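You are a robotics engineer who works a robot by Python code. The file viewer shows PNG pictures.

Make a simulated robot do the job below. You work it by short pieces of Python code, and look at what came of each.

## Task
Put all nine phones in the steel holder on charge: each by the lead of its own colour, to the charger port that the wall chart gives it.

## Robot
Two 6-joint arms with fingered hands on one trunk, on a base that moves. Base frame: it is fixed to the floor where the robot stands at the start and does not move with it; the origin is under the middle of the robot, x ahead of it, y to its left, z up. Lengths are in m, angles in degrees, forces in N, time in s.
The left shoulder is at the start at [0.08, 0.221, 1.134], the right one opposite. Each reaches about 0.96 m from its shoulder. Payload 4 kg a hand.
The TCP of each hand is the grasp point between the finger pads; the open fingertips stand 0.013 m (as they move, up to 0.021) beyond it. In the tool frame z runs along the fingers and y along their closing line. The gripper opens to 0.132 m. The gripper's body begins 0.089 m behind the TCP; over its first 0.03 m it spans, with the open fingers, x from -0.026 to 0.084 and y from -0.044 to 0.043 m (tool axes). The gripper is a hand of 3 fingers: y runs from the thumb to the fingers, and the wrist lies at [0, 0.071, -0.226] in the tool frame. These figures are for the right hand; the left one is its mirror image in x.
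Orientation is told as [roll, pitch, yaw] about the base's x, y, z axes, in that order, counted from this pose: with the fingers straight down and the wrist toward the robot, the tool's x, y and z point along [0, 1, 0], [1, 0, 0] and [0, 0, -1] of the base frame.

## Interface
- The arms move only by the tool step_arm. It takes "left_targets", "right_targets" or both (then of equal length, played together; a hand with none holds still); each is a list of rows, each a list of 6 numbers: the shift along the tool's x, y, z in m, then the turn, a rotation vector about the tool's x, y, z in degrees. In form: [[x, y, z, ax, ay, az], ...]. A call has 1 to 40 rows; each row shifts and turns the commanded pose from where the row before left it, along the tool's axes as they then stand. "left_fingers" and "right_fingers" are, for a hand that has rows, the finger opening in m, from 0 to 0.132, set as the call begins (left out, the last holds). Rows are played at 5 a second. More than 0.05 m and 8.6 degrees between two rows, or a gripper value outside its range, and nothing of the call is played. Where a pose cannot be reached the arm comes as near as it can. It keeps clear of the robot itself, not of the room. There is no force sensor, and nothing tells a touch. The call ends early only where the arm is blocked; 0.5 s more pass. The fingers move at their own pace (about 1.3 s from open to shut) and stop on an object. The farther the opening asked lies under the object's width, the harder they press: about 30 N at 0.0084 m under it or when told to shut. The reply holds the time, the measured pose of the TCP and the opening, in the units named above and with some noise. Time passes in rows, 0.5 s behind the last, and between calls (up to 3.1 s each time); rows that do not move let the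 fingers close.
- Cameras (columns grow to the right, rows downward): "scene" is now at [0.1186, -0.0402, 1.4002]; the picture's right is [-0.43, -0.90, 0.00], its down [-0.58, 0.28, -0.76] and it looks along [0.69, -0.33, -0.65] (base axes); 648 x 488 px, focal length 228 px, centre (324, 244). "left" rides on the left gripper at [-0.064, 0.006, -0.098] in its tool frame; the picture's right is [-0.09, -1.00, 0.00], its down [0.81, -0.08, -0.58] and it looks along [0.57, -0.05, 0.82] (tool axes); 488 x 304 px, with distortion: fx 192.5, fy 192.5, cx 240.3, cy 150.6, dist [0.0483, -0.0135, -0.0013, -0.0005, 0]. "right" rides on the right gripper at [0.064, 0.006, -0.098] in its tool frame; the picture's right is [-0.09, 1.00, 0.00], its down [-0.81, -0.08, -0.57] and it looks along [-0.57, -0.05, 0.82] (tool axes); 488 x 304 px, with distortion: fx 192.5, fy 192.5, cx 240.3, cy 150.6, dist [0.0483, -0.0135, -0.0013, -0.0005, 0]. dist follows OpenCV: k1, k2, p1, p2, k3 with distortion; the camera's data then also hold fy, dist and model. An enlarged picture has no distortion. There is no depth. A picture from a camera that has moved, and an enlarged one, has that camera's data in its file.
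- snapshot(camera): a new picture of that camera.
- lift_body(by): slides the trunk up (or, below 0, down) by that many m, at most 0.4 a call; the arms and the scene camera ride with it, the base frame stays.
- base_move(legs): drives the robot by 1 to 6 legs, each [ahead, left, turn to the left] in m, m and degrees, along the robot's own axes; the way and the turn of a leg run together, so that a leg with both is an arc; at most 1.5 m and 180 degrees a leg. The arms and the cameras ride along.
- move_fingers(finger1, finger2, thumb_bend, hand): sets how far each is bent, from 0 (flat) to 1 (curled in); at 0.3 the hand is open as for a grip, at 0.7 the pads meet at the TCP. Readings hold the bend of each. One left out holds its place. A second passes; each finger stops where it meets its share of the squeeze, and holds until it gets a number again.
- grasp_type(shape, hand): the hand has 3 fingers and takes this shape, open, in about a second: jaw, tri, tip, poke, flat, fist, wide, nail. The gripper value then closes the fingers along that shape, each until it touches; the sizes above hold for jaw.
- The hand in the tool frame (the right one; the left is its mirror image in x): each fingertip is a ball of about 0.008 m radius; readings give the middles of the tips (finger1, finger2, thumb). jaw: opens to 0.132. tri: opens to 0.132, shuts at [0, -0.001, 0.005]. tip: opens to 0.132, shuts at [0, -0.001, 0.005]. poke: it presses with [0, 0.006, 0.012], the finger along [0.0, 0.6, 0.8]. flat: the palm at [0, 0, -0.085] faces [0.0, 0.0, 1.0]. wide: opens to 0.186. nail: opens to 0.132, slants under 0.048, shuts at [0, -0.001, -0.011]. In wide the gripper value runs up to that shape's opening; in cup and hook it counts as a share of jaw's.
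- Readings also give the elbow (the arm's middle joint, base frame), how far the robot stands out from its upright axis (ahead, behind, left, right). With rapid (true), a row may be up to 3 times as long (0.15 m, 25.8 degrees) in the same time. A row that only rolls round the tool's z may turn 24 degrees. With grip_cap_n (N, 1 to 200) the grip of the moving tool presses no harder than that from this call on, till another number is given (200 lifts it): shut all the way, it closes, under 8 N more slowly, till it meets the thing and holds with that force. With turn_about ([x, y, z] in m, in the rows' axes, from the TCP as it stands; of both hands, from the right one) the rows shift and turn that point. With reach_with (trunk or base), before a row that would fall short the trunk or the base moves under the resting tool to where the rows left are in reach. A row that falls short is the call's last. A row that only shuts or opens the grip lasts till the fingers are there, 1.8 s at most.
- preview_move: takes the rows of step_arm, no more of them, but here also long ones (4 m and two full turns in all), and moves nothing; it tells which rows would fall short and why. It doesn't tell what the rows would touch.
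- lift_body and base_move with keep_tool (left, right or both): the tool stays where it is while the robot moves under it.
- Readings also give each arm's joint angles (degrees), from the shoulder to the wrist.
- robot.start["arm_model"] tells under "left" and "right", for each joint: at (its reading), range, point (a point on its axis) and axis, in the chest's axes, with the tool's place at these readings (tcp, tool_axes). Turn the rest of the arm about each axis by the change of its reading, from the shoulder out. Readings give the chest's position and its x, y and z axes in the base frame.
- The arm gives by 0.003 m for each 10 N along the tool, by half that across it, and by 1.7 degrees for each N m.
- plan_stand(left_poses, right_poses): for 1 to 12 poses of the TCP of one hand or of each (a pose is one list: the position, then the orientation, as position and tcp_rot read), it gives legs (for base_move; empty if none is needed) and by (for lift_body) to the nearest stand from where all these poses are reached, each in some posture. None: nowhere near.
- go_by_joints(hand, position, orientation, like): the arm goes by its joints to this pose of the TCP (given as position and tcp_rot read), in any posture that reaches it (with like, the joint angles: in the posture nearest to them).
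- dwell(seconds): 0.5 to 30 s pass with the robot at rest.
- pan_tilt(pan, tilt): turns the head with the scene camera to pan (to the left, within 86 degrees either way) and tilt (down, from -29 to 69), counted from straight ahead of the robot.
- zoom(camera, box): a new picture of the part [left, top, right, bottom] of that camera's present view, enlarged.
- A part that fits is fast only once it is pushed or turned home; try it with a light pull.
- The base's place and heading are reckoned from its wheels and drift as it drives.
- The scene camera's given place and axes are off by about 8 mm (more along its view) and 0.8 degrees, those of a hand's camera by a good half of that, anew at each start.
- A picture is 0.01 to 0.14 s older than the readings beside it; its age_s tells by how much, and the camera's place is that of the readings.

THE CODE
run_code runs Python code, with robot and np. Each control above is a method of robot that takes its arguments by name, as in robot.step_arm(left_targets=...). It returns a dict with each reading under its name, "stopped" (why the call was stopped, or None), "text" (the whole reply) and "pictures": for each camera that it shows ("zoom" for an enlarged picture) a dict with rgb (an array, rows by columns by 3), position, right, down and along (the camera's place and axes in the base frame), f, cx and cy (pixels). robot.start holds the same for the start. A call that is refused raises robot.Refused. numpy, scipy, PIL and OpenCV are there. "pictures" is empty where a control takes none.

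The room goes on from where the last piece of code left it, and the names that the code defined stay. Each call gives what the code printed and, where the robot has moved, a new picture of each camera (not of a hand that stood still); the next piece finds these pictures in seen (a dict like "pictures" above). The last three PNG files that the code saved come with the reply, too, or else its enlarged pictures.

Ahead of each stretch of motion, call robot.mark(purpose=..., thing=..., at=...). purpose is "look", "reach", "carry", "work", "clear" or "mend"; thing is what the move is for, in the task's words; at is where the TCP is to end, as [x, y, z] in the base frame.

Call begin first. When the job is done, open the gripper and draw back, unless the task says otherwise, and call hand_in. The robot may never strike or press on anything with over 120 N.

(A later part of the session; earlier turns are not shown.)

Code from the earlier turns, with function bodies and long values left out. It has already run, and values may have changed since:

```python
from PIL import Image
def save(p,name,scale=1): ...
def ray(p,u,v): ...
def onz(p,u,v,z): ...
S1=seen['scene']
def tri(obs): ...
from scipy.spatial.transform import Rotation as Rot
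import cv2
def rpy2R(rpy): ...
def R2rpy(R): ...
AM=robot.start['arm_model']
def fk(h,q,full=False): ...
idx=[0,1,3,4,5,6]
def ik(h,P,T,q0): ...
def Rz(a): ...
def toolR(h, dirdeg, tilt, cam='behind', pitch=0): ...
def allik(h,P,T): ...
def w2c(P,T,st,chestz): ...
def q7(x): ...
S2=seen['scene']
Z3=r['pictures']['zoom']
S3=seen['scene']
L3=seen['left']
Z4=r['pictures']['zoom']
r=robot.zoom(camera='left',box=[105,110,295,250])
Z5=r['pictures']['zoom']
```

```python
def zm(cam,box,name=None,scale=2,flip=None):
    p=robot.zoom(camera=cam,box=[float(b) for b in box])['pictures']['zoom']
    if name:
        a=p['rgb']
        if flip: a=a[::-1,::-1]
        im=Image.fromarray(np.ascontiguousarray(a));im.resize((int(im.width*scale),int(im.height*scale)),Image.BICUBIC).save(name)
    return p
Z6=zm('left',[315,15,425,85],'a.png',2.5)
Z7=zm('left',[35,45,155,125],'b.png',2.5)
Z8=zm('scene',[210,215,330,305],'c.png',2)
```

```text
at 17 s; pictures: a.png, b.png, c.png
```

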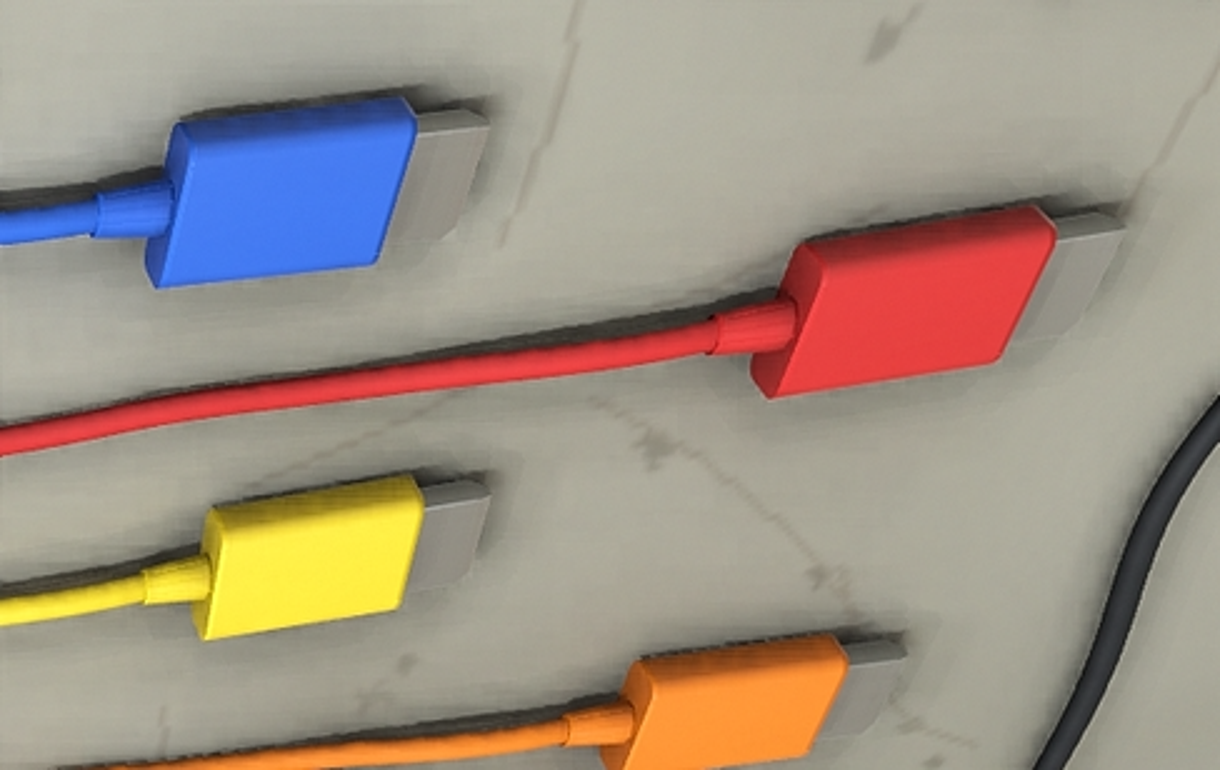

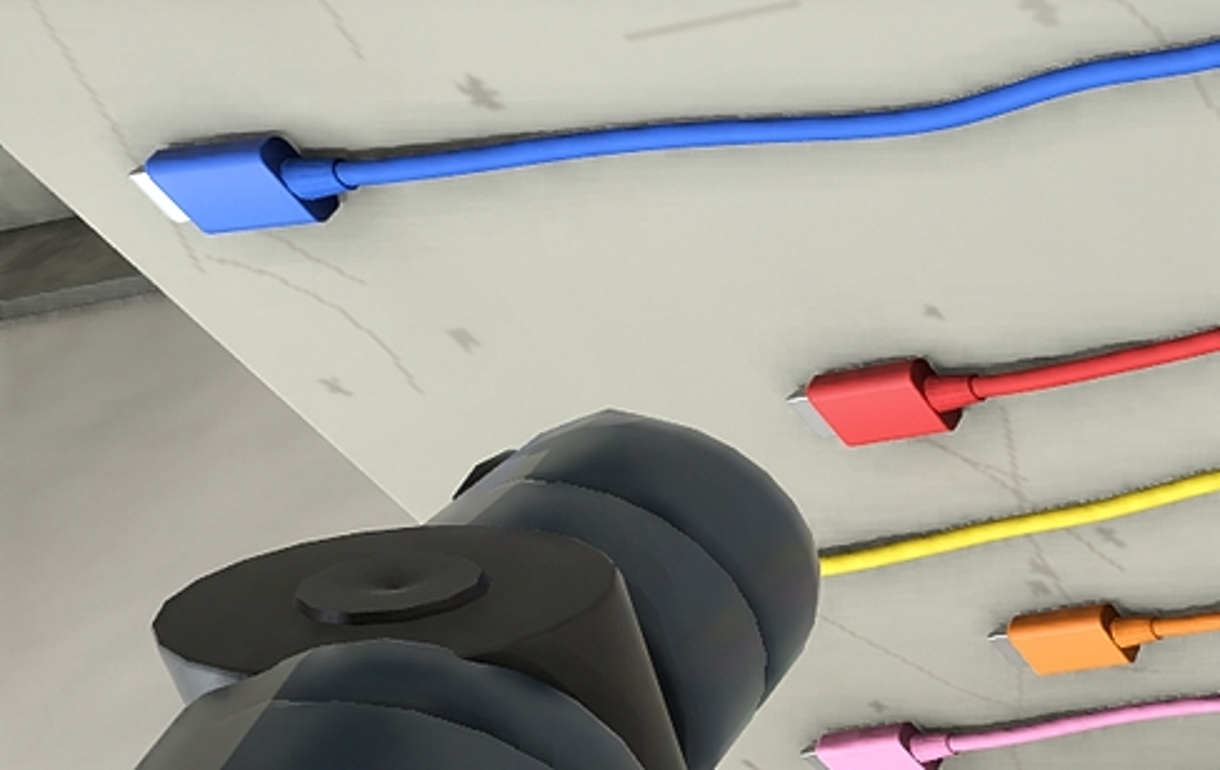

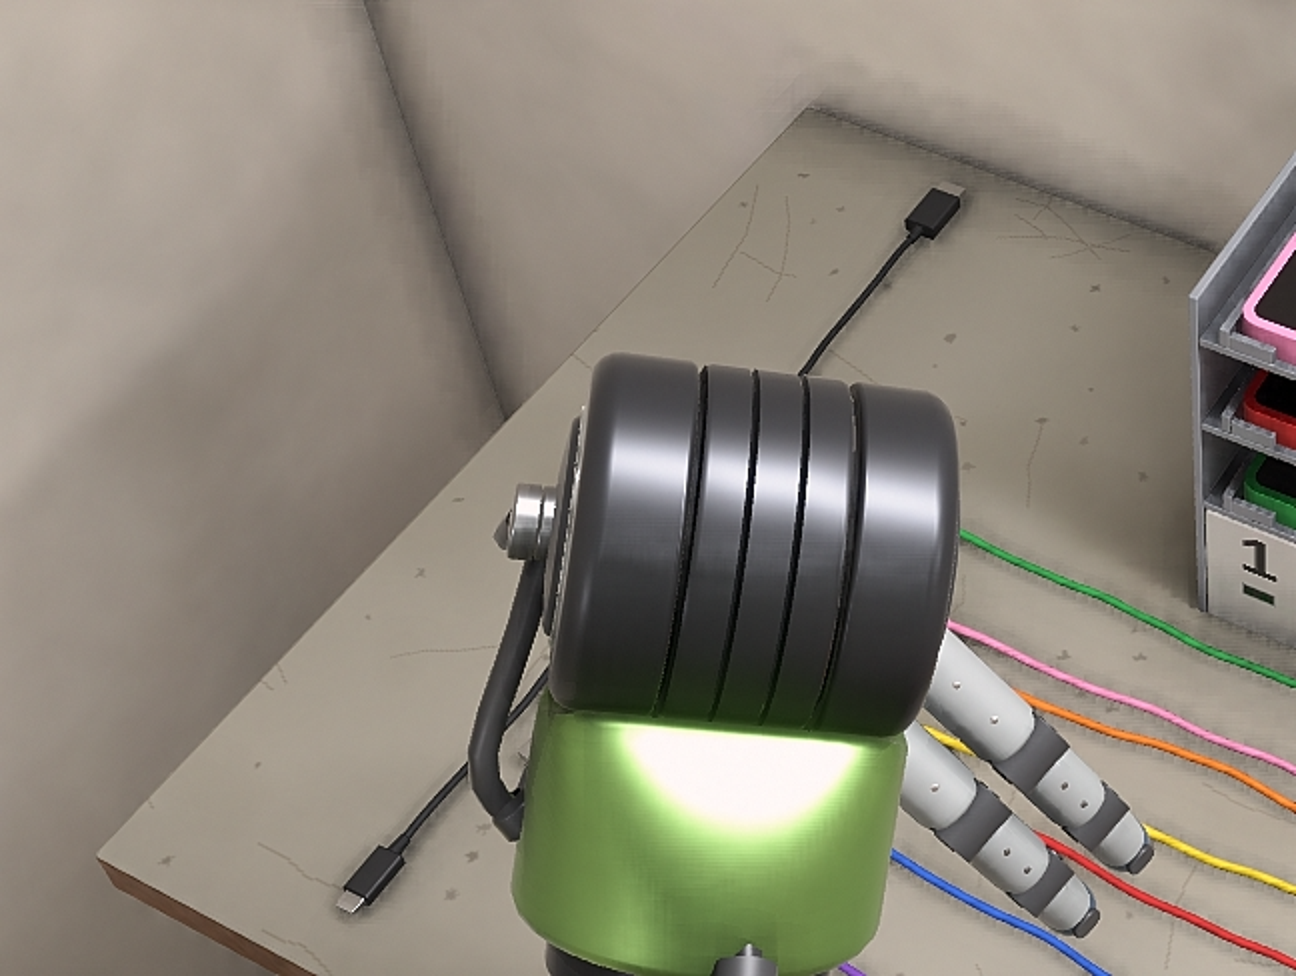

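```python
sc={'p1':(232,596),'p2':(308,626),'p3':(385,657),'p4':(463,688),'p5':(544,722),'p6':(626,754),'p7':(711,788),'p8':(797,824),'p9':(885,860),
'pink':(307,368),'black':(584,469),'orange':(886,581),'red':(304,453),'yellow':(571,554),'blue':(861,665),'green':(301,532),'white':(560,634),'purple':(837,742),'footL':(177,610),'footR':(943,925),'topL':(167,294)}
lc={'p1':(358,750),'p2':(469,739),'p3':(577,728),'p4':(683,717),'p5':(784,707),'p6':(883,697),'p7':(979,687),'p8':(1073,677),'p9':(1164,668),
'pink':(460,263),'black':(875,247),'orange':(1244,233),'red':(456,440),'yellow':(840,417),'blue':(1183,396),'green':(452,592),'white':(809,563),'purple':(1130,536),'footL':(270,826),'topL':(221,220)}
def miss(obs):
    X=tri(obs);return X,max(np.linalg.norm(np.cross(X-ray(*o)[0],ray(*o)[1])) for o in obs)
G0={}
for k in lc:
    X,m=miss([(Z4,sc[k][0]/2,sc[k][1]/2),(Z5,488-lc[k][0]/3,308-lc[k][1]/2.961)]);G0[k]=X;print(k,X,round(m,4))
for z in (0.85,):
  zz=z+0.008
  for nm,pp in dict(blueA=[(190,142),(416,118),(377,262),(156,288)],redA=[(824,262),(1053,228),(1000,360),(770,398)]).items():
    Q=[onz(Z6,u/2.5,v/2.5,zz) for u,v in pp];print(nm,np.mean(Q,0),[round(np.linalg.norm(Q[i]-Q[(i+1)%4]),4) for i in range(4)])
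  for nm,pp in dict(blueC=[(146,166),(262,152),(325,222),(207,234)]).items():
    Q=[onz(Z7,u/2.5,v/2.5,zz) for u,v in pp];print(nm,np.mean(Q,0),[round(np.linalg.norm(Q[i]-Q[(i+1)%4]),4) for i in range(4)])
print(onz(Z8,934/2,208/2,0.855),onz(Z8,372/2,874/2,0.855),onz(Z8,98/2,856/2,0.85),onz(Z8,808/2,107/2,0.85),onz(S3,373,375,0.85))
```

```text
p1 [ 0.7695 -0.4184  0.8927] 0.01
p2 [ 0.7365 -0.414   0.8937] 0.0104
p3 [ 0.7038 -0.4094  0.895 ] 0.0107
p4 [ 0.6713 -0.4044  0.8968] 0.0113
p5 [ 0.6386 -0.4005  0.8969] 0.0113
p6 [ 0.6063 -0.3965  0.8978] 0.0119
p7 [ 0.5737 -0.3928  0.8981] 0.0122
p8 [ 0.5413 -0.3886  0.8989] 0.0123
p9 [ 0.509  -0.3846  0.8993] 0.0126
pink [ 0.7412 -0.4217  1.0341] 0.0089
black [ 0.6377 -0.406   1.0374] 0.0104
orange [ 0.535  -0.3925  1.0391] 0.0112
red [ 0.7414 -0.421   0.9882] 0.0095
yellow [ 0.6378 -0.4054  0.9918] 0.0109
blue [ 0.5351 -0.3925  0.9933] 0.0117
green [ 0.7417 -0.4201  0.9426] 0.0102
white [ 0.6378 -0.4051  0.946 ] 0.0112
purple [ 0.5356 -0.3923  0.9482] 0.0122
footL [ 0.7961 -0.425   0.8632] 0.01
topL [ 0.7966 -0.4296  1.0447] 0.0086
blueA [ 0.9058 -0.2798  0.858 ] [np.float64(0.0246), np.float64(0.016), np.float64(0.0253), np.float64(0.0164)]
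redA [ 0.9781 -0.3155  0.858 ] [np.float64(0.0243), np.float64(0.016), np.float64(0.0254), np.float64(0.0167)]
blueC [ 0.5025 -0.2007  0.858 ] [np.float64(0.0209), np.float64(0.012), np.float64(0.0216), np.float64(0.0118)]
[ 1.0208 -0.6208  0.855 ] [ 1.0505 -0.2068  0.855 ] [ 1.1563 -0.1763  0.85  ] [ 1.1179 -0.6697  0.85  ] [ 0.4921 -0.1176  0.85  ]
at 17 s; pictures: none, as the robot has not moved
```

```python
robot.mark(purpose='reach',thing='lead plug (shape the hand for the pinch)',at=[0.7985,-0.2152,1.0592])
r=robot.grasp_type(shape='nail',hand='left')
r=robot.step_arm(left_targets=[[0,0,0,0,0,0]],left_fingers=0.028)
print(r['text'])
```

```text
t: 20.1
left_position: [0.7985, -0.2151, 1.0602]
left_tcp_rot: [19.9, 0.1, 156.8]
left_gripper_width: 0.0282
left_shape: nail
left_bend: [0.67, 0.67, 0.48]
left_fingertips: [[-0.0118, 0.0216, -0.0108], [0.0124, 0.0214, -0.0107], [-0.0003, -0.0218, -0.0125]]
left_joint angles: [7.9, -0.6, 0.0, 140.4, -27.1, -101.9, -125.5]
left_elbow: [0.7439, 0.1326, 1.0371]
right_position: [0.2685, 0.0373, 1.5427]
right_tcp_rot: [0.0, 0.1, -93.2]
right_gripper_width: 0.132
right_shape: jaw
right_bend: [0.3, 0.3, 0.3]
right_fingertips: [[0.0115, 0.074, 0.005], [-0.012, 0.0736, 0.0046], [0.0, -0.0746, 0.0039]]
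right_joint angles: [6.1, 91.5, 0.0, 120.4, 4.1, 108.2, -3.4]
right_elbow: [0.2407, -0.1744, 1.4597]
left joints allow a turn about the tool's z of: [50.0, -20.0]
trunk travel left (down, up): [-0.664, 0.176]
robot x, y, heading: [0.5274, 0.2611, -93.1]
stands out: [0.529, 0.29, 0.382, 0.315]
chest position: [0.5244, 0.2566, 1.4114]
chest axes: [[-0.0533, -0.9986, -0.0023], [0.9986, -0.0533, 0.0], [-0.0001, -0.0023, 1.0]]
head pan, tilt: [25.0, 45.1]
at 20 s; pictures: scene, left
```

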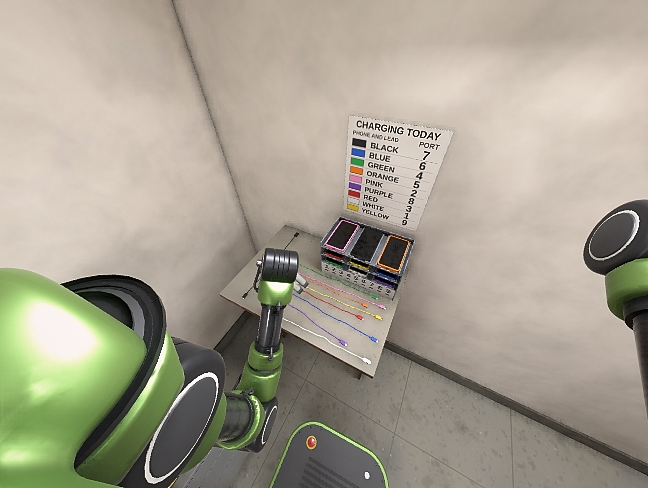

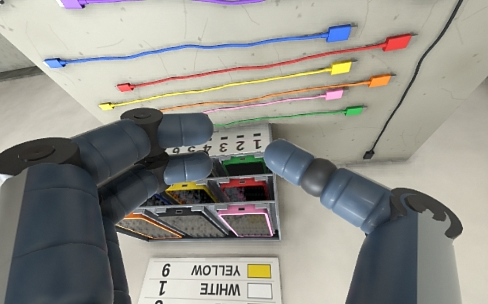

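```python
L4=seen['left']
Za=zm('left',[60,60,460,304],'a.png',2.5)
Zb=zm('scene',[265,255,345,315],'b.png',1.5)
Zc=zm('left',[160,90,340,210],'c.png',2.5)
```

```text
at 20 s; pictures: a.png, b.png, c.png
```

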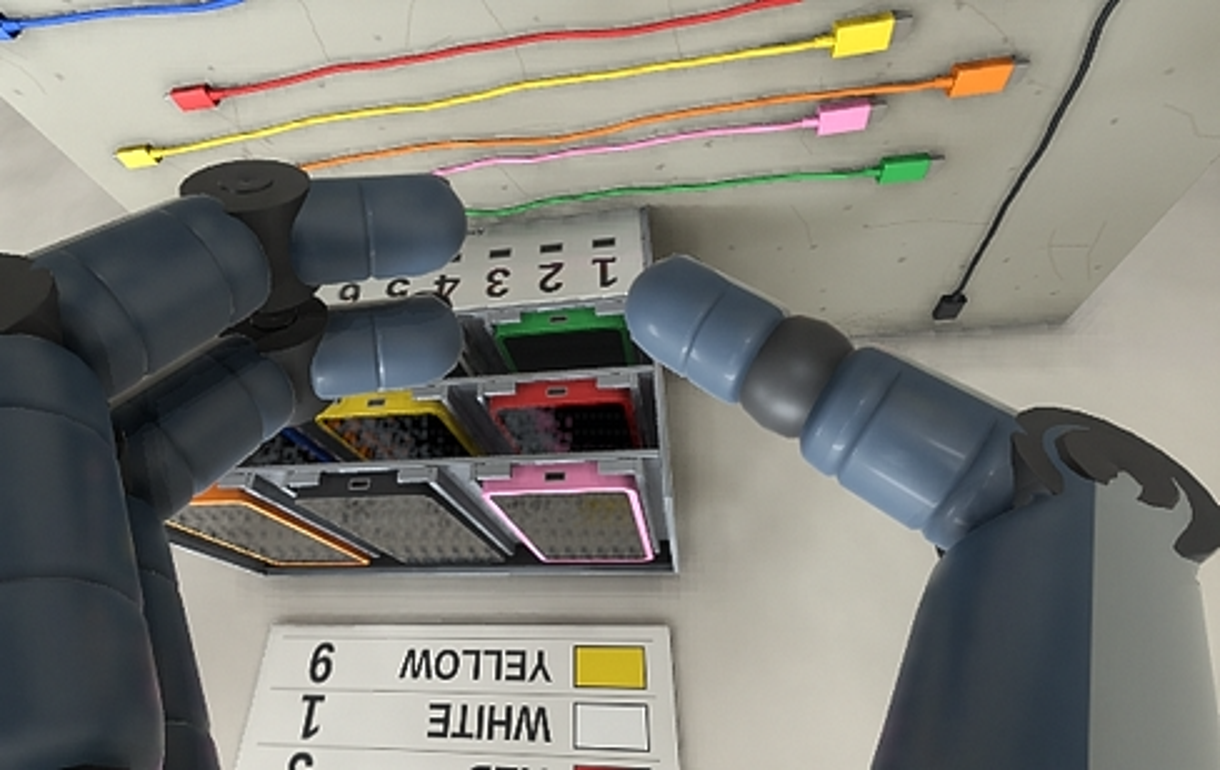

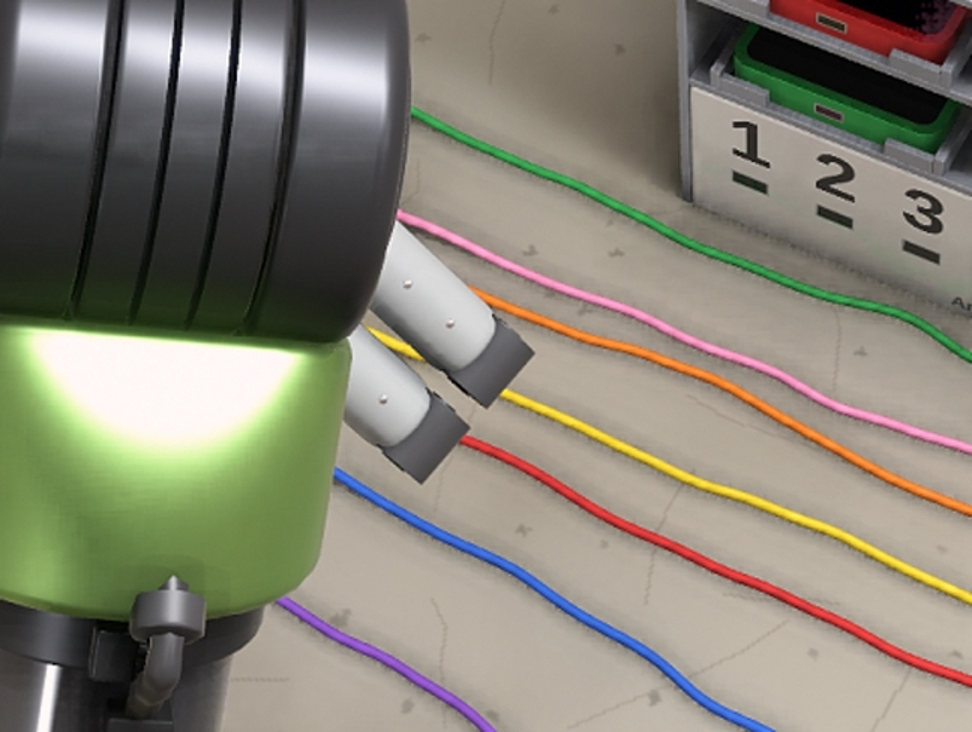

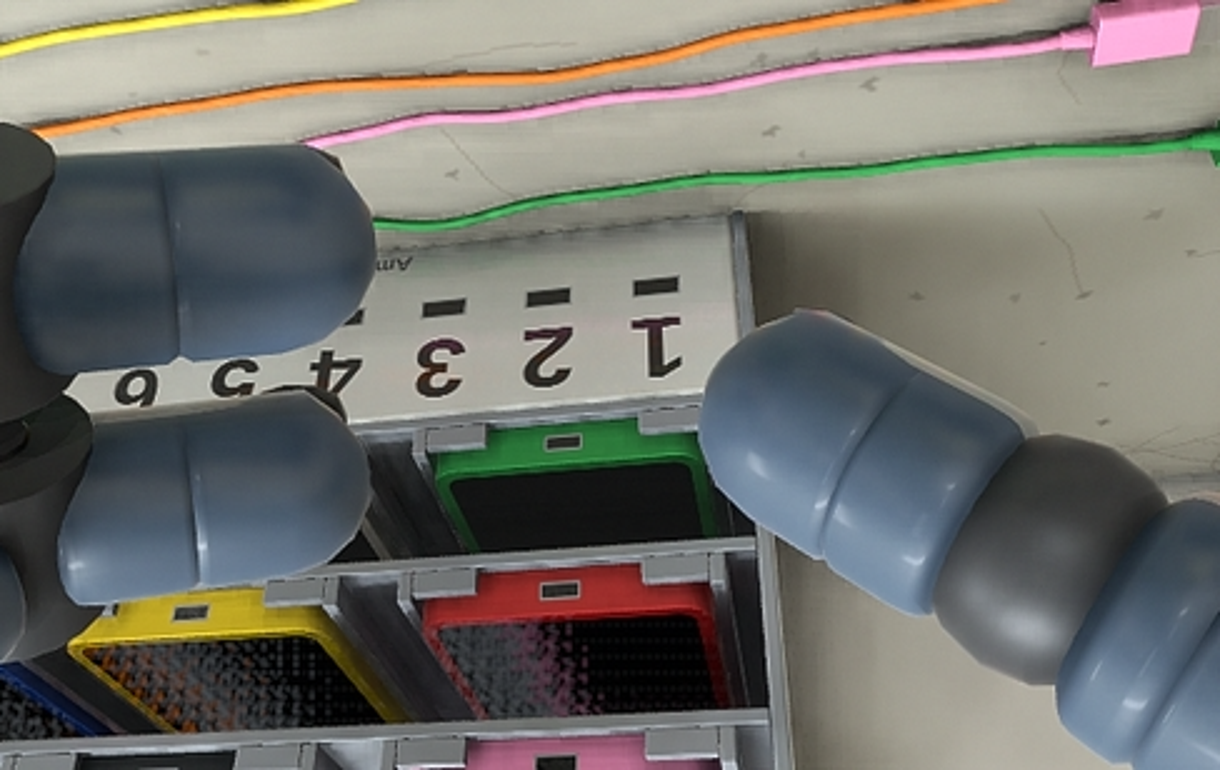

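```python
r=robot.move_fingers(finger1=1.0,finger2=0.6,thumb_bend=0.4,hand='left')
print(r['stopped'],r['left_bend'],r['left_fingertips'],r['left_gripper_width'])
p=robot.snapshot(camera='left')['pictures']['left'];save(p,'a.png',2)
r=robot.move_fingers(thumb_bend=0.6,hand='left')
print(r['stopped'],r['left_bend'],r['left_fingertips'],r['left_gripper_width'])
p=robot.snapshot(camera='left')['pictures']['left'];save(p,'b.png',2)
Zb=zm('scene',[265,255,345,315],'c.png',1.2)
```

```text
None [0.97, 0.61, 0.41] [[-0.0122, -0.0177, -0.0411], [0.0116, 0.024, 0.0057], [0.0005, -0.0579, 0.0044]] 0.0464
None [1.0, 0.6, 0.6] [[-0.0121, -0.0213, -0.0438], [0.0121, 0.025, 0.0045], [0.0004, -0.0252, 0.0031]] 0.0348
at 22 s; pictures: scene, left, a.png, b.png, c.png
```

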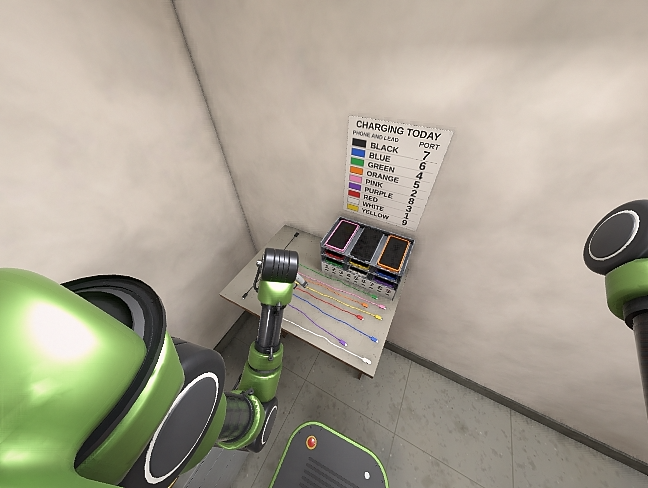

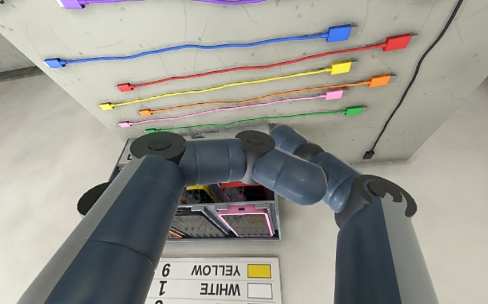

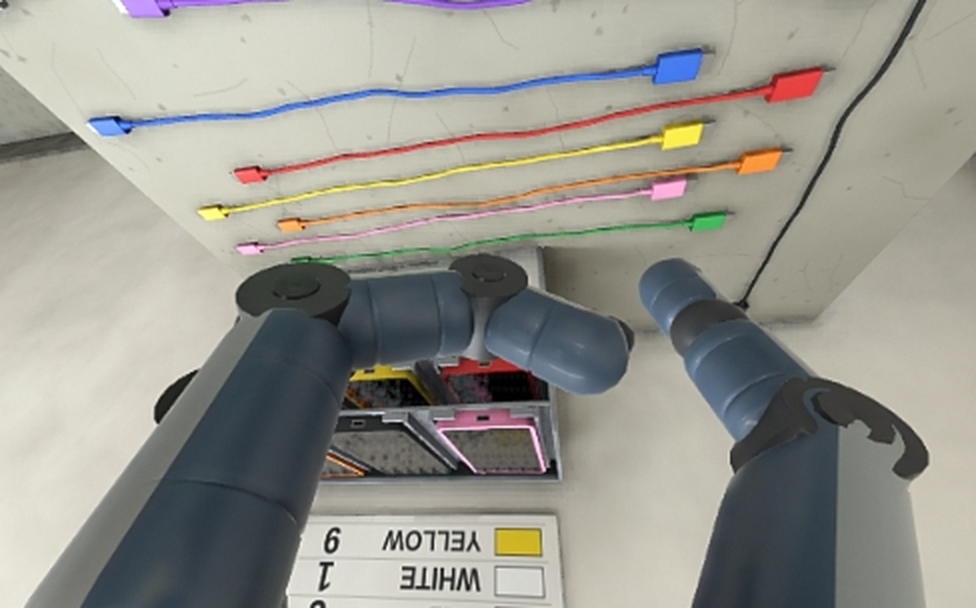

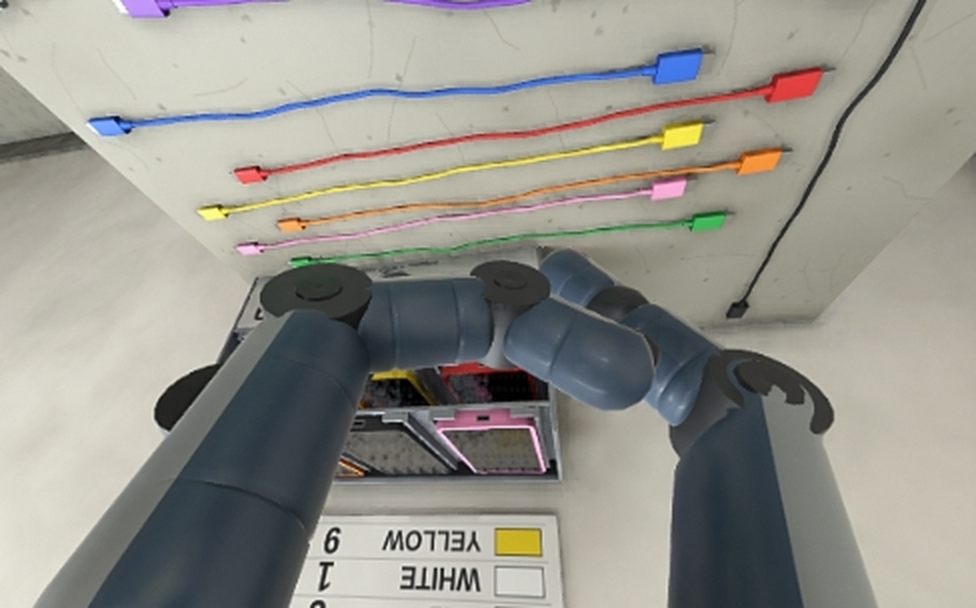

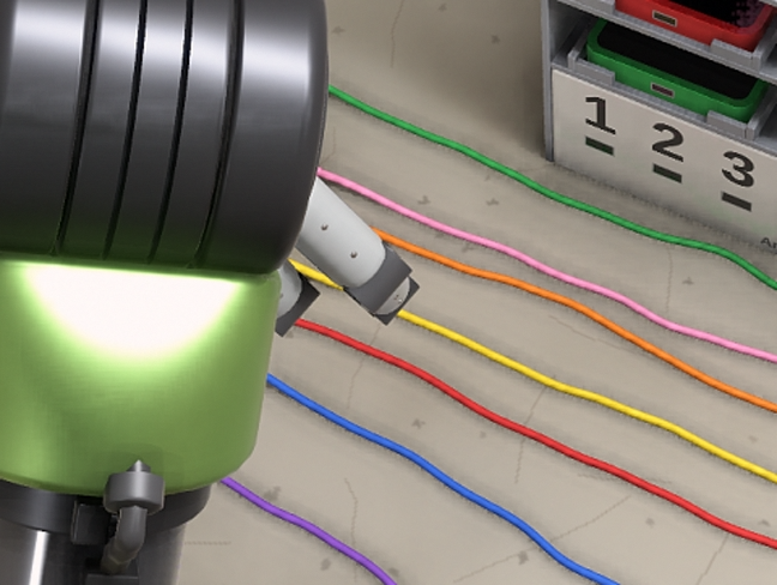

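```python
def undist(p,u,v):
    if 'dist' in p:
        K=np.array([[p['f'],0,p['cx']],[0,p['fy'],p['cy']],[0,0,1]])
        x=cv2.undistortPoints(np.array([[[u,v]]],float),K,np.array(p['dist'],float))[0,0];return x[0],x[1]
    return (u-p['cx'])/p['f'],(v-p['cy'])/p['f']
def ray(p,u,v):
    x,y=undist(p,u,v)
    d=np.array(p['along'])+np.array(p['right'])*x+np.array(p['down'])*y
    return np.array(p['position']),d/np.linalg.norm(d)
def pose(r,h): return np.array(r[h+'_position'],float),rpy2R(r[h+'_tcp_rot'])
P,T=pose(r,'left');pp=seen['left']
print('cam in tool',T.T@(pp['position']-P),T.T@pp['right'],T.T@pp['down'],T.T@pp['along'])
def onx(p,u,v,x,P=P,T=T):
    o,d=ray(p,u,v);o=T.T@(o-P);d=T.T@d;return o+d*(x-o[0])/d[0]
for nm,uv,x in(('T tip',(568,272),0),('T dip',(618,310),0),('T mid',(680,350),0),('T pip',(745,420),0),('F1 tip',(612,368),-0.012),('F1 dip',(510,320),-0.012),('F1 pip',(315,325),-0.012)):
    print(nm,onx(pp,uv[0]/2,uv[1]/2,x))
for nm,uv,x in(('T tip',(668,283),0),('T dip',(705,325),0),('T pip',(810,450),0)):
    print('0.41',nm,onx(pp,uv[0]/2,uv[1]/2,x))
for nm,uv,x in(('T tip',(282,157),0),('T dip',(319,175),0),('T pip',(405,225),0),('F tip',(197,128),-0.012),('F dip',(145,130),-0.012),('F pip',(45,180),-0.012)):
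    print('nail',nm,onx(L4,uv[0],uv[1],x))
Zd=zm('left',[365,20,430,60],'a.png',2.5)
Ze=zm('left',[100,72,165,112],'b.png',2.5)
Zf=zm('left',[200,105,360,205],'c.png',2.5)
```

```text
cam in tool [-0.0644  0.0046 -0.0968] [-0.0928 -0.9957  0.0024] [ 0.8141 -0.0772 -0.5756] [ 0.5733 -0.0516  0.8178]
T tip [ 0.     -0.031   0.0163]
T dip [ 0.     -0.0423 -0.004 ]
T mid [ 0.     -0.054  -0.0203]
T pip [ 0.     -0.0587 -0.042 ]
F1 tip [-0.012  -0.0263 -0.0416]
F1 dip [-0.012  -0.0068 -0.0285]
F1 pip [-0.012   0.0337 -0.0351]
0.41 T tip [ 0.     -0.0647  0.0142]
0.41 T dip [ 0.     -0.0665 -0.0082]
0.41 T pip [ 0.     -0.0683 -0.0484]
nail T tip [ 0.     -0.0253 -0.0081]
nail T dip [ 0.     -0.0424 -0.0215]
nail T pip [ 0.     -0.0683 -0.0484]
nail F tip [-0.012   0.0236 -0.0039]
nail F dip [-0.012   0.0482 -0.0105]
nail F pip [-0.012   0.0655 -0.0481]
at 22 s; pictures: a.png, b.png, c.png
```

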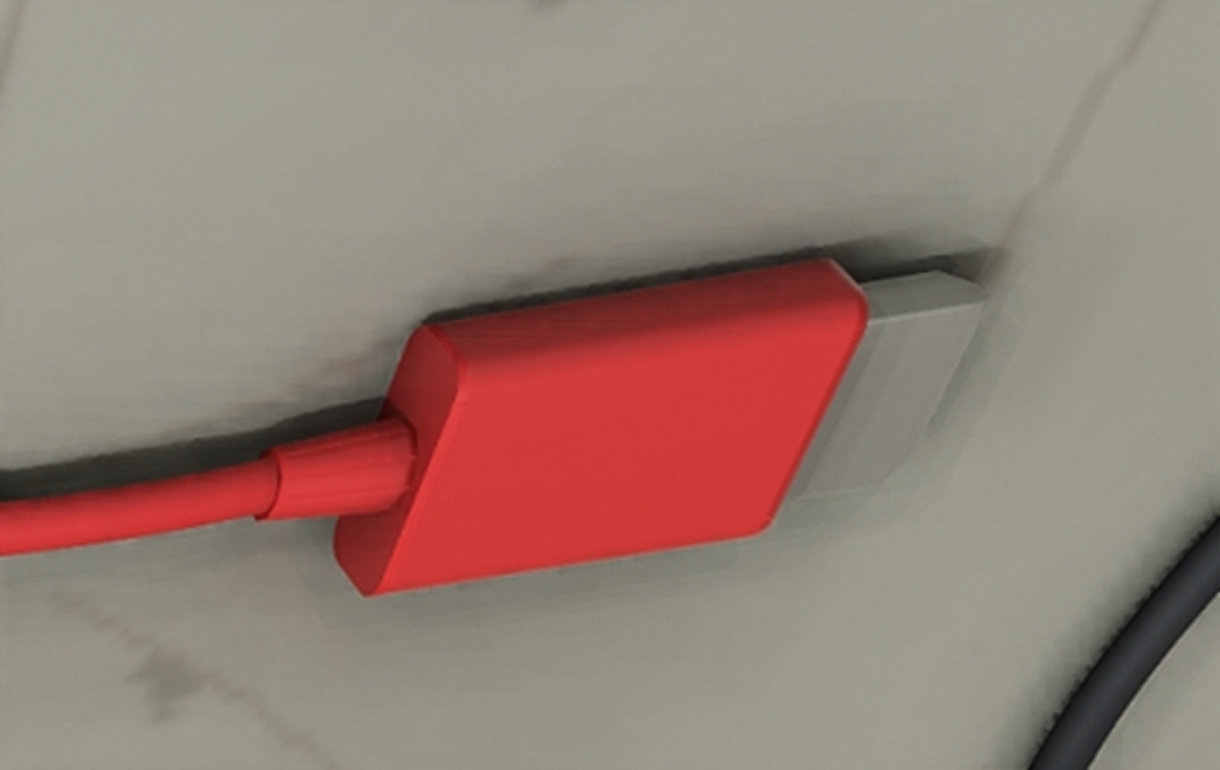

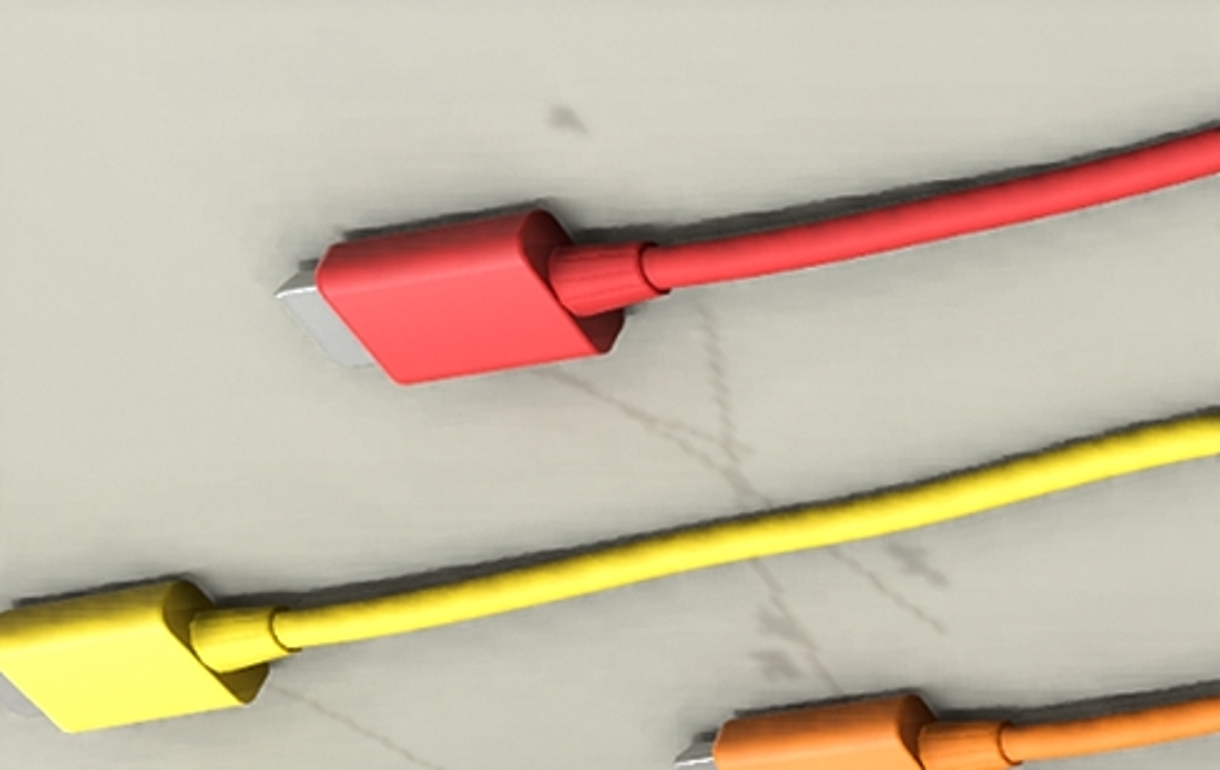

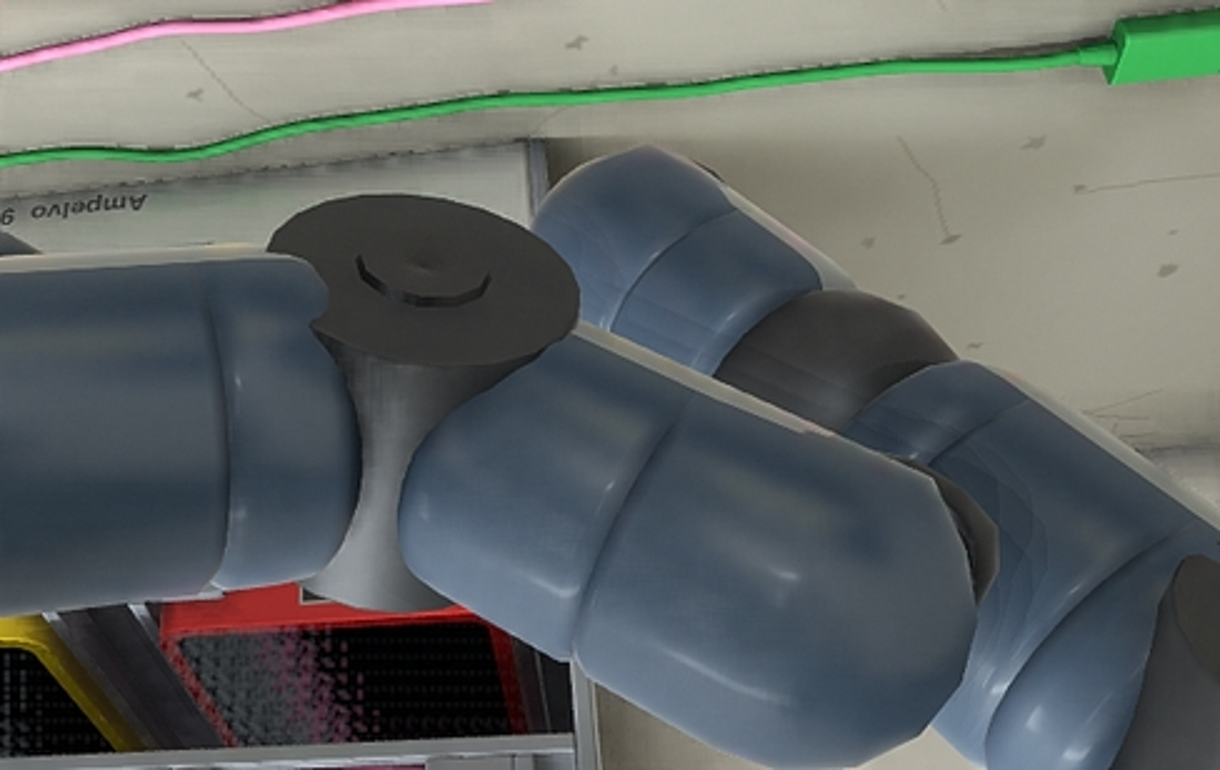

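```python
Zs=zm('scene',[270,265,405,380],'a.png',2)
def onplane(p,u,v,X0,nrm):
    o,d=ray(p,u,v);return o+d*((X0-o)@nrm)/(d@nrm)
for zt in(0.85,0.86):
  fl=onz(Z4,177/2,610/2,zt);fr=onz(Z4,943/2,925/2,zt);eu=(fl-fr)/np.linalg.norm(fl-fr);ew=np.array([-eu[1],eu[0],0]);c=(fl+fr)/2
  print(zt,'scene',fl,fr,np.linalg.norm(fl-fr),np.degrees(np.arctan2(eu[1],eu[0])))
  for k in('p1','p9','green','red','pink','topL'):
    X=onplane(Z4,sc[k][0]/2,sc[k][1]/2,c,ew);print(' ',k,round((X-c)@eu,4),round(X[2]-zt,4))
  for k,uv in dict(green=(376,297),pink=(382,307),orange=(366,305),yellow=(378,317),red=(360,316),blue=(373,339),purple=(343,343),white=(366,360),tc=(373,375),blackC=(244.5,296),blackA=(296.5,234)).items():
    X=onz(S3,*uv,zt+0.005);print(' ',k,X,round((X-c)@eu,3),round((X-c)@ew,3))
  fl=onz(Z5,488-270/3,308-826/2.961,zt);fr=onz(Z5,488-1203/3,308-720/2.961,zt);eu=(fl-fr)/np.linalg.norm(fl-fr);ew=np.array([-eu[1],eu[0],0]);c=(fl+fr)/2
  print(zt,'left',fl,fr,np.linalg.norm(fl-fr),np.degrees(np.arctan2(eu[1],eu[0])))
  for k,uv in dict(green=(354,110),pink=(335,94),orange=(380,80),yellow=(342,67),red=(399,42),blue=(340,32),greenC=(151,131),pinkC=(124,124)).items():
    X=onz(L3,*uv,zt+0.005);print(' ',k,X,round((X-c)@eu,3),round((X-c)@ew,3))
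```

```text
0.85 scene [ 0.8069 -0.4451  0.85  ] [ 0.4827 -0.4144  0.85  ] 0.32563059549181445 -5.418876073241731
  p1 0.1372 0.0243
  p9 -0.1356 0.0249
  green 0.1075 0.0813
  red 0.1076 0.1274
  pink 0.1078 0.1735
  topL 0.165 0.1852
  green [ 0.5478 -0.4022  0.855 ] -0.099 0.018
  pink [ 0.5157 -0.3664  0.855 ] -0.134 0.051
  orange [ 0.5765 -0.3515  0.855 ] -0.075 0.071
  yellow [ 0.5211 -0.3187  0.855 ] -0.134 0.099
  red [ 0.586  -0.2971  0.855 ] -0.071 0.126
  blue [ 0.5193 -0.2292  0.855 ] -0.144 0.188
  purple [ 0.6139 -0.1761  0.855 ] -0.055 0.25
  white [ 0.5247 -0.1516  0.855 ] -0.146 0.266
  tc [ 0.4925 -0.116   0.855 ] -0.181 0.298
  blackC [ 1.0496 -0.2059  0.855 ] 0.382 0.261
  blackA [ 1.0209 -0.6213  0.855 ] 0.393 -0.155
0.85 left [ 0.7902 -0.4262  0.85  ] [ 0.4589 -0.3877  0.85  ] 0.3334603204753125 -6.631690514054393
  green [ 0.9432 -0.4298  0.855 ] 0.319 0.014
  pink [ 0.9083 -0.3811  0.855 ] 0.279 0.058
  orange [ 0.9716 -0.3734  0.855 ] 0.341 0.073
  yellow [ 0.9145 -0.3318  0.855 ] 0.279 0.108
  red [ 0.9806 -0.3167  0.855 ] 0.343 0.131
  blue [ 0.9072 -0.2794  0.855 ] 0.266 0.159
  greenC [ 0.5349 -0.3725  0.855 ] -0.093 0.024
  pinkC [ 0.4952 -0.3382  0.855 ] -0.136 0.053
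0.86 scene [ 0.8038 -0.4379  0.86  ] [ 0.4836 -0.4075  0.86  ] 0.3216590063286016 -5.41887607324174
  p1 0.1355 0.024
  p9 -0.1339 0.0246
  green 0.1062 0.0803
  red 0.1063 0.1258
  pink 0.1065 0.1714
  topL 0.163 0.183
  green [ 0.5479 -0.3955  0.865 ] -0.098 0.018
  pink [ 0.5162 -0.3601  0.865 ] -0.133 0.05
  orange [ 0.5763 -0.3454  0.865 ] -0.074 0.071
  yellow [ 0.5215 -0.313   0.865 ] -0.132 0.098
  red [ 0.5856 -0.2917  0.865 ] -0.07 0.125
  blue [ 0.5198 -0.2246  0.865 ] -0.142 0.186
  purple [ 0.6132 -0.1722  0.865 ] -0.054 0.247
  white [ 0.5251 -0.148   0.865 ] -0.144 0.262
  tc [ 0.4933 -0.1128  0.865 ] -0.179 0.294
  blackC [ 1.0435 -0.2016  0.865 ] 0.377 0.258
  blackA [ 1.0152 -0.6119  0.865 ] 0.388 -0.153
0.86 left [ 0.7916 -0.4156  0.86  ] [ 0.4722 -0.3784  0.86  ] 0.3215382496681865 -6.631690514054384
  green [ 0.9391 -0.4188  0.865 ] 0.308 0.014
  pink [ 0.9055 -0.3719  0.865 ] 0.269 0.057
  orange [ 0.9665 -0.3644  0.865 ] 0.329 0.071
  yellow [ 0.9114 -0.3244  0.865 ] 0.269 0.104
  red [ 0.9751 -0.3098  0.865 ] 0.331 0.126
  blue [ 0.9044 -0.2738  0.865 ] 0.256 0.154
  greenC [ 0.5457 -0.3636  0.865 ] -0.09 0.023
  pinkC [ 0.5074 -0.3306  0.865 ] -0.131 0.052
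at 22 s; pictures: a.png
```

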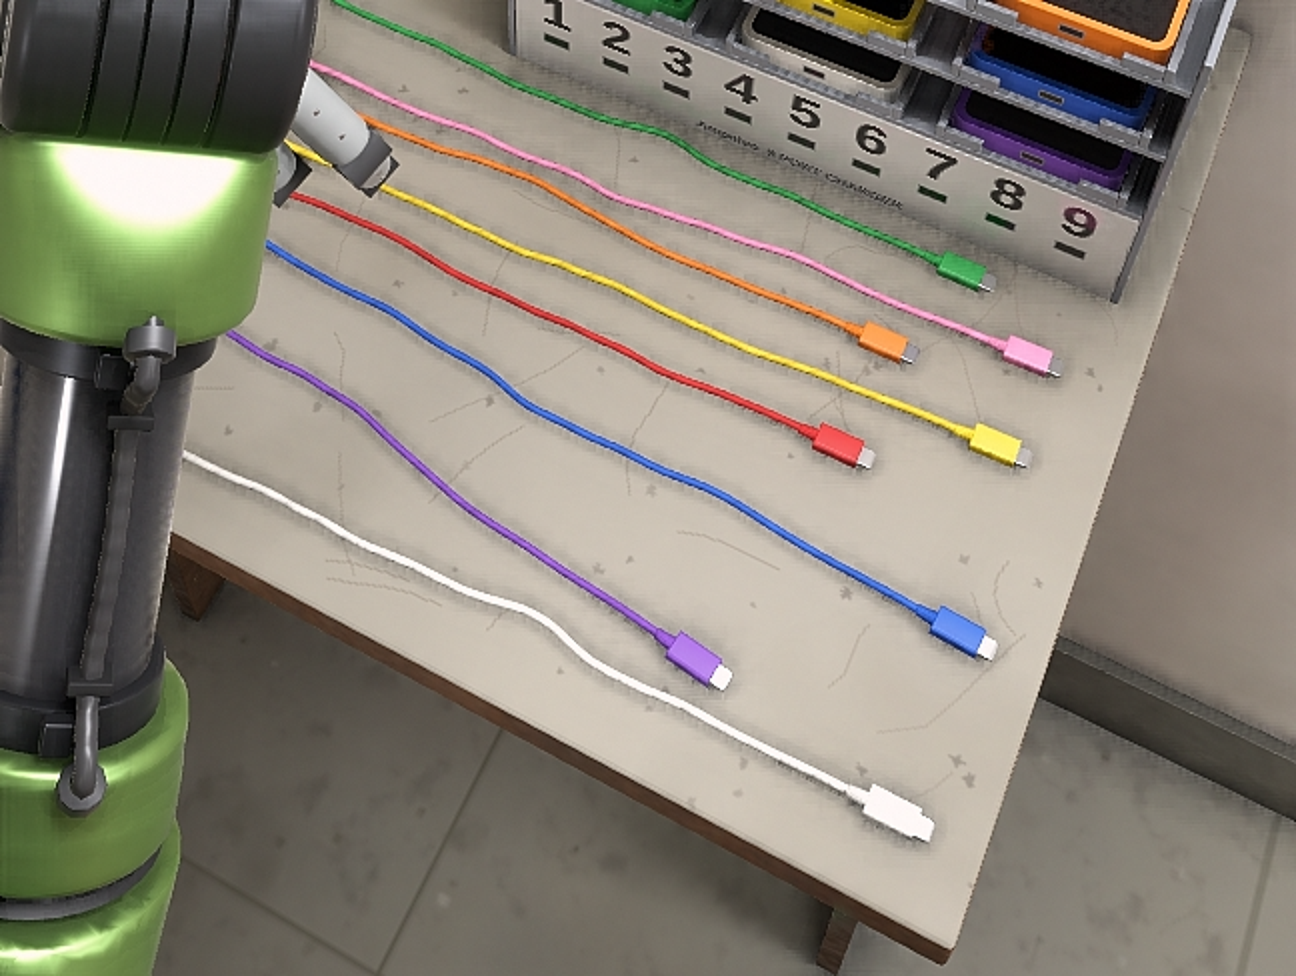

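```python
robot.mark(purpose='look',thing='room between robot and table',at=[0.7985,-0.2152,1.0592])
r=robot.pan_tilt(pan=20,tilt=66)
print(r['head pan, tilt'])
```

```text
[19.9, 66.0]
at 24 s; pictures: scene
```

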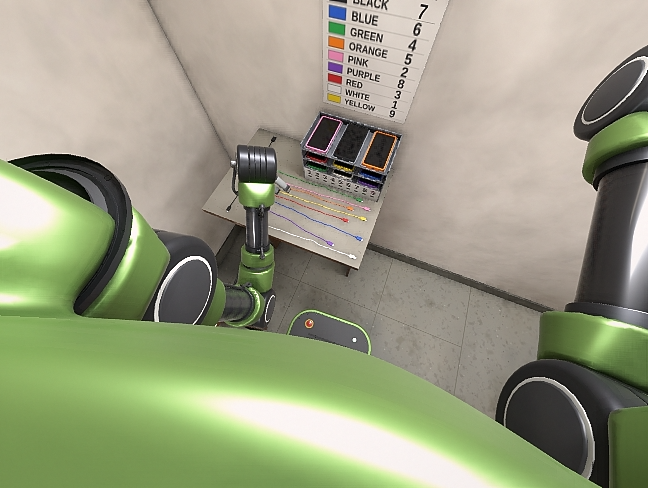

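```python
def rv(a,deg): return Rot.from_rotvec(np.array(a)/np.linalg.norm(a)*np.radians(deg)).as_matrix()
def rod(a,t):
    K=np.array([[0,-a[2],a[1]],[a[2],0,-a[0]],[-a[1],a[0],0]]);return np.eye(3)+np.sin(t)*K+(1-np.cos(t))*K@K
ARM={}
for h in('left','right'):
    q0=np.zeros(7);P0,T0,pts=fk(h,q0,True)
    # axes at zero
    m=AM[h];R=np.eye(3);ax=[]
    for i in range(7):
        a=np.array(m['axis'][i]);ax.append(R@a)
        if np.linalg.norm(a)>0.5: R=R@rv(a,-m['at'][i])
    ARM[h]=dict(S=pts[1],E=pts[3],W=pts[5],ax=ax,T0=T0,wt=T0.T@(pts[5]-P0))
    print(h,pts[1],pts[3]-pts[1],pts[5]-pts[3],np.array(ax).round(3).tolist(),ARM[h]['wt'])
```

```text
left [0.0763 0.221  0.0004] [ 0.0391 -0.     -0.3749] [-0.0368 -0.0001 -0.3421] [[-0.003, 0.0, 1.0], [0.0, -1.0, 0.0], [0.0, 0.0, 0.0], [0.0, -1.0, 0.0], [-0.003, 0.0, 1.0], [0.0, -1.0, 0.0], [-0.003, 0.0, 1.0]] [ 0.0001  0.0707 -0.2256]
right [ 0.0763 -0.2207  0.0004] [ 0.0392  0.     -0.3748] [-0.0368 -0.0001 -0.3422] [[0.003, -0.0, -1.0], [0.0, -1.0, 0.0], [0.0, 0.0, 0.0], [0.0, -1.0, 0.0], [0.003, -0.0, -1.0], [-0.0, -1.0, 0.0], [0.003, -0.0, -1.0]] [-0.      0.0706 -0.2256]
at 24 s; pictures: none, as the robot has not moved
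```

```python
def aik(h,P,T,flip=False):
    A=ARM[h];sg=1 if h=='left' else -1
    W=P+T@A['wt']-A['S'];u=A['E']-A['S'];f=A['W']-A['E']
    l1=np.hypot(u[0],u[2]);l2=np.hypot(f[0],f[2]);a1=np.arctan2(u[0],-u[2]);a2=np.arctan2(f[0],-f[2])
    az=np.arctan2(W[1],W[0]);d=np.hypot(W[0],W[1]);D=np.hypot(d,W[2])
    c=(D*D-l1*l1-l2*l2)/(2*l1*l2)
    if c>0.999: return None
    e=np.arccos(c);g=np.arctan2(d,-W[2]);b=g-np.arctan2(l2*np.sin(e),l1+l2*np.cos(e))
    q2=b-a1;q4=e+a1-a2
    R3=rod([0,0,1],az)@rod([0,-1,0],q2+q4)
    M=R3.T@T@A['T0'].T  # Rz(s q5) Ry(-q6) Rz(s q7)
    be=np.arccos(np.clip(M[2,2],-1,1));al=np.arctan2(M[1,2],M[0,2]);ga=np.arctan2(M[2,1],-M[2,0])
    if flip: be=-be;al=(al+2*np.pi)%(2*np.pi)-np.pi;ga=(ga+2*np.pi)%(2*np.pi)-np.pi
    return np.degrees([sg*az,q2,0,q4,sg*al,-be,sg*ga])
def margin(h,q):
    if q is None: return -99
    rg=np.array(AM[h]['range'])[idx];x=q[idx];m=np.minimum(x-rg[:,0],rg[:,1]-x);m[2]=min(rg[2,1]-x[2],x[2]-25);return m.min()
for h in('left','right'):
    q=np.array(AM[h]['at']);print(q,aik(h,*fk(h,q),flip=q[5]>0))
# pinch frame: columns = plug forward, plug left, plug up, in tool axes ; grip point in tool
def pinch(h,theta,phi):
    f=np.array([1.,0,0])*(1 if h=='left' else -1);y=np.array([0,1.,0]);z=np.array([0,0,1.])
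    t,p=np.radians(theta),np.radians(phi)
    a0=f*np.cos(p)+y*np.sin(p);fw=a0*np.cos(t)+z*np.sin(t);up=a0*np.sin(t)-z*np.cos(t)
    return np.array([fw,np.cross(up,fw),up]).T,-0.006*f+0.005*z
def tcp_for(h,G,dirdeg,theta=30,phi=23):
    B,g=pinch(h,theta,phi);T=Rz(dirdeg)@B.T;return np.array(G)-T@g,T
ZT=0.86
def score(h,st,cz,tasks,theta=30,show=False):
    out=[]
    for (u,w,hh,d) in tasks:
        P,T=tcp_for(h,[u,w,ZT+hh],d,theta);q=aik(h,*w2c(P,T,st,cz));out.append(margin(h,q))
        if show: print((u,w,hh,d),None if q is None else q[idx].round(0),round(out[-1]))
    return np.array(out)
tR=[(0.308,0.014,0.008,0),(0.33,0.126,0.008,0),(0.26,0.26,0.008,0),(0.36,0.17,0.008,-10),(0.136,0.018,0.028,-90),(-0.136,0.018,0.028,-90),(0.136,0.08,0.028,-90),(-0.136,0.08,0.05,-90),(0.106,0.016,0.175,-90),(-0.106,0.016,0.175,-90),(-0.106,0.06,0.175,-90),(0.106,0.06,0.175,-90),(0.36,-0.08,0.008,-40),(0.1,0.22,0.008,0)]
res=[]
for u in np.arange(-0.25,0.06,0.05):
  for w in(0.48,0.52,0.56,0.62):
    for hd in(-90,-75,-60,-45,-30):
      sc_=np.array([score('right',(u,w,hd),cz,tR) for cz in(1.35,1.42,1.5,1.57)])
      res.append((round(sc_.max(0).min()),round(sc_.min(1).max()),round(u,2),w,hd,sc_.min(1).argmax()))
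res.sort(reverse=True)
for x in res[:25]:print(x)
```

```text
[   0.     36.95    0.     56.13    0.   -104.31    0.01] [   0.0017   36.9513    0.       56.1238    0.0047 -104.3037    0.0041]
[  6.11  91.3    0.   120.93   4.11 108.01  -3.41] [  6.1176  91.3015   0.     120.929    4.1126 108.0103  -3.4156]
(2, 2, np.float64(0.05), 0.62, -30, np.int64(3))
(-1, -1, np.float64(0.05), 0.56, -30, np.int64(3))
(-2, -11, np.float64(0.05), 0.62, -45, np.int64(2))
(-2, -25, np.float64(0.05), 0.62, -75, np.int64(0))
(-3, -3, np.float64(-0.0), 0.62, -30, np.int64(3))
(-3, -21, np.float64(0.05), 0.62, -60, np.int64(1))
(-4, -4, np.float64(0.05), 0.52, -30, np.int64(3))
(-5, -29, np.float64(-0.0), 0.62, -60, np.int64(0))
(-6, -15, np.float64(-0.0), 0.62, -45, np.int64(2))
(-6, -24, np.float64(0.05), 0.56, -75, np.int64(1))
(-6, -29, np.float64(0.05), 0.52, -90, np.int64(0))
(-7, -7, np.float64(0.05), 0.56, -45, np.int64(3))
(-7, -7, np.float64(-0.0), 0.56, -30, np.int64(3))
(-7, -16, np.float64(-0.05), 0.62, -30, np.int64(2))
(-7, -31, np.float64(-0.0), 0.56, -75, np.int64(0))
(-8, -8, np.float64(0.05), 0.48, -30, np.int64(3))
(-8, -17, np.float64(0.05), 0.56, -60, np.int64(2))
(-8, -26, np.float64(-0.05), 0.62, -45, np.int64(1))
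(-9, -27, np.float64(0.05), 0.52, -75, np.int64(1))
(-9, -27, np.float64(0.05), 0.48, -90, np.int64(1))
(-9, -27, np.float64(-0.1), 0.62, -30, np.int64(1))
(-9, -32, np.float64(-0.1), 0.62, -45, np.int64(0))
(-10, -10, np.float64(0.05), 0.52, -45, np.int64(3))
(-10, -10, np.float64(-0.0), 0.52, -30, np.int64(3))
(-10, -20, np.float64(-0.0), 0.56, -45, np.int64(2))
at 24 s; pictures: none, as the robot has not moved
```

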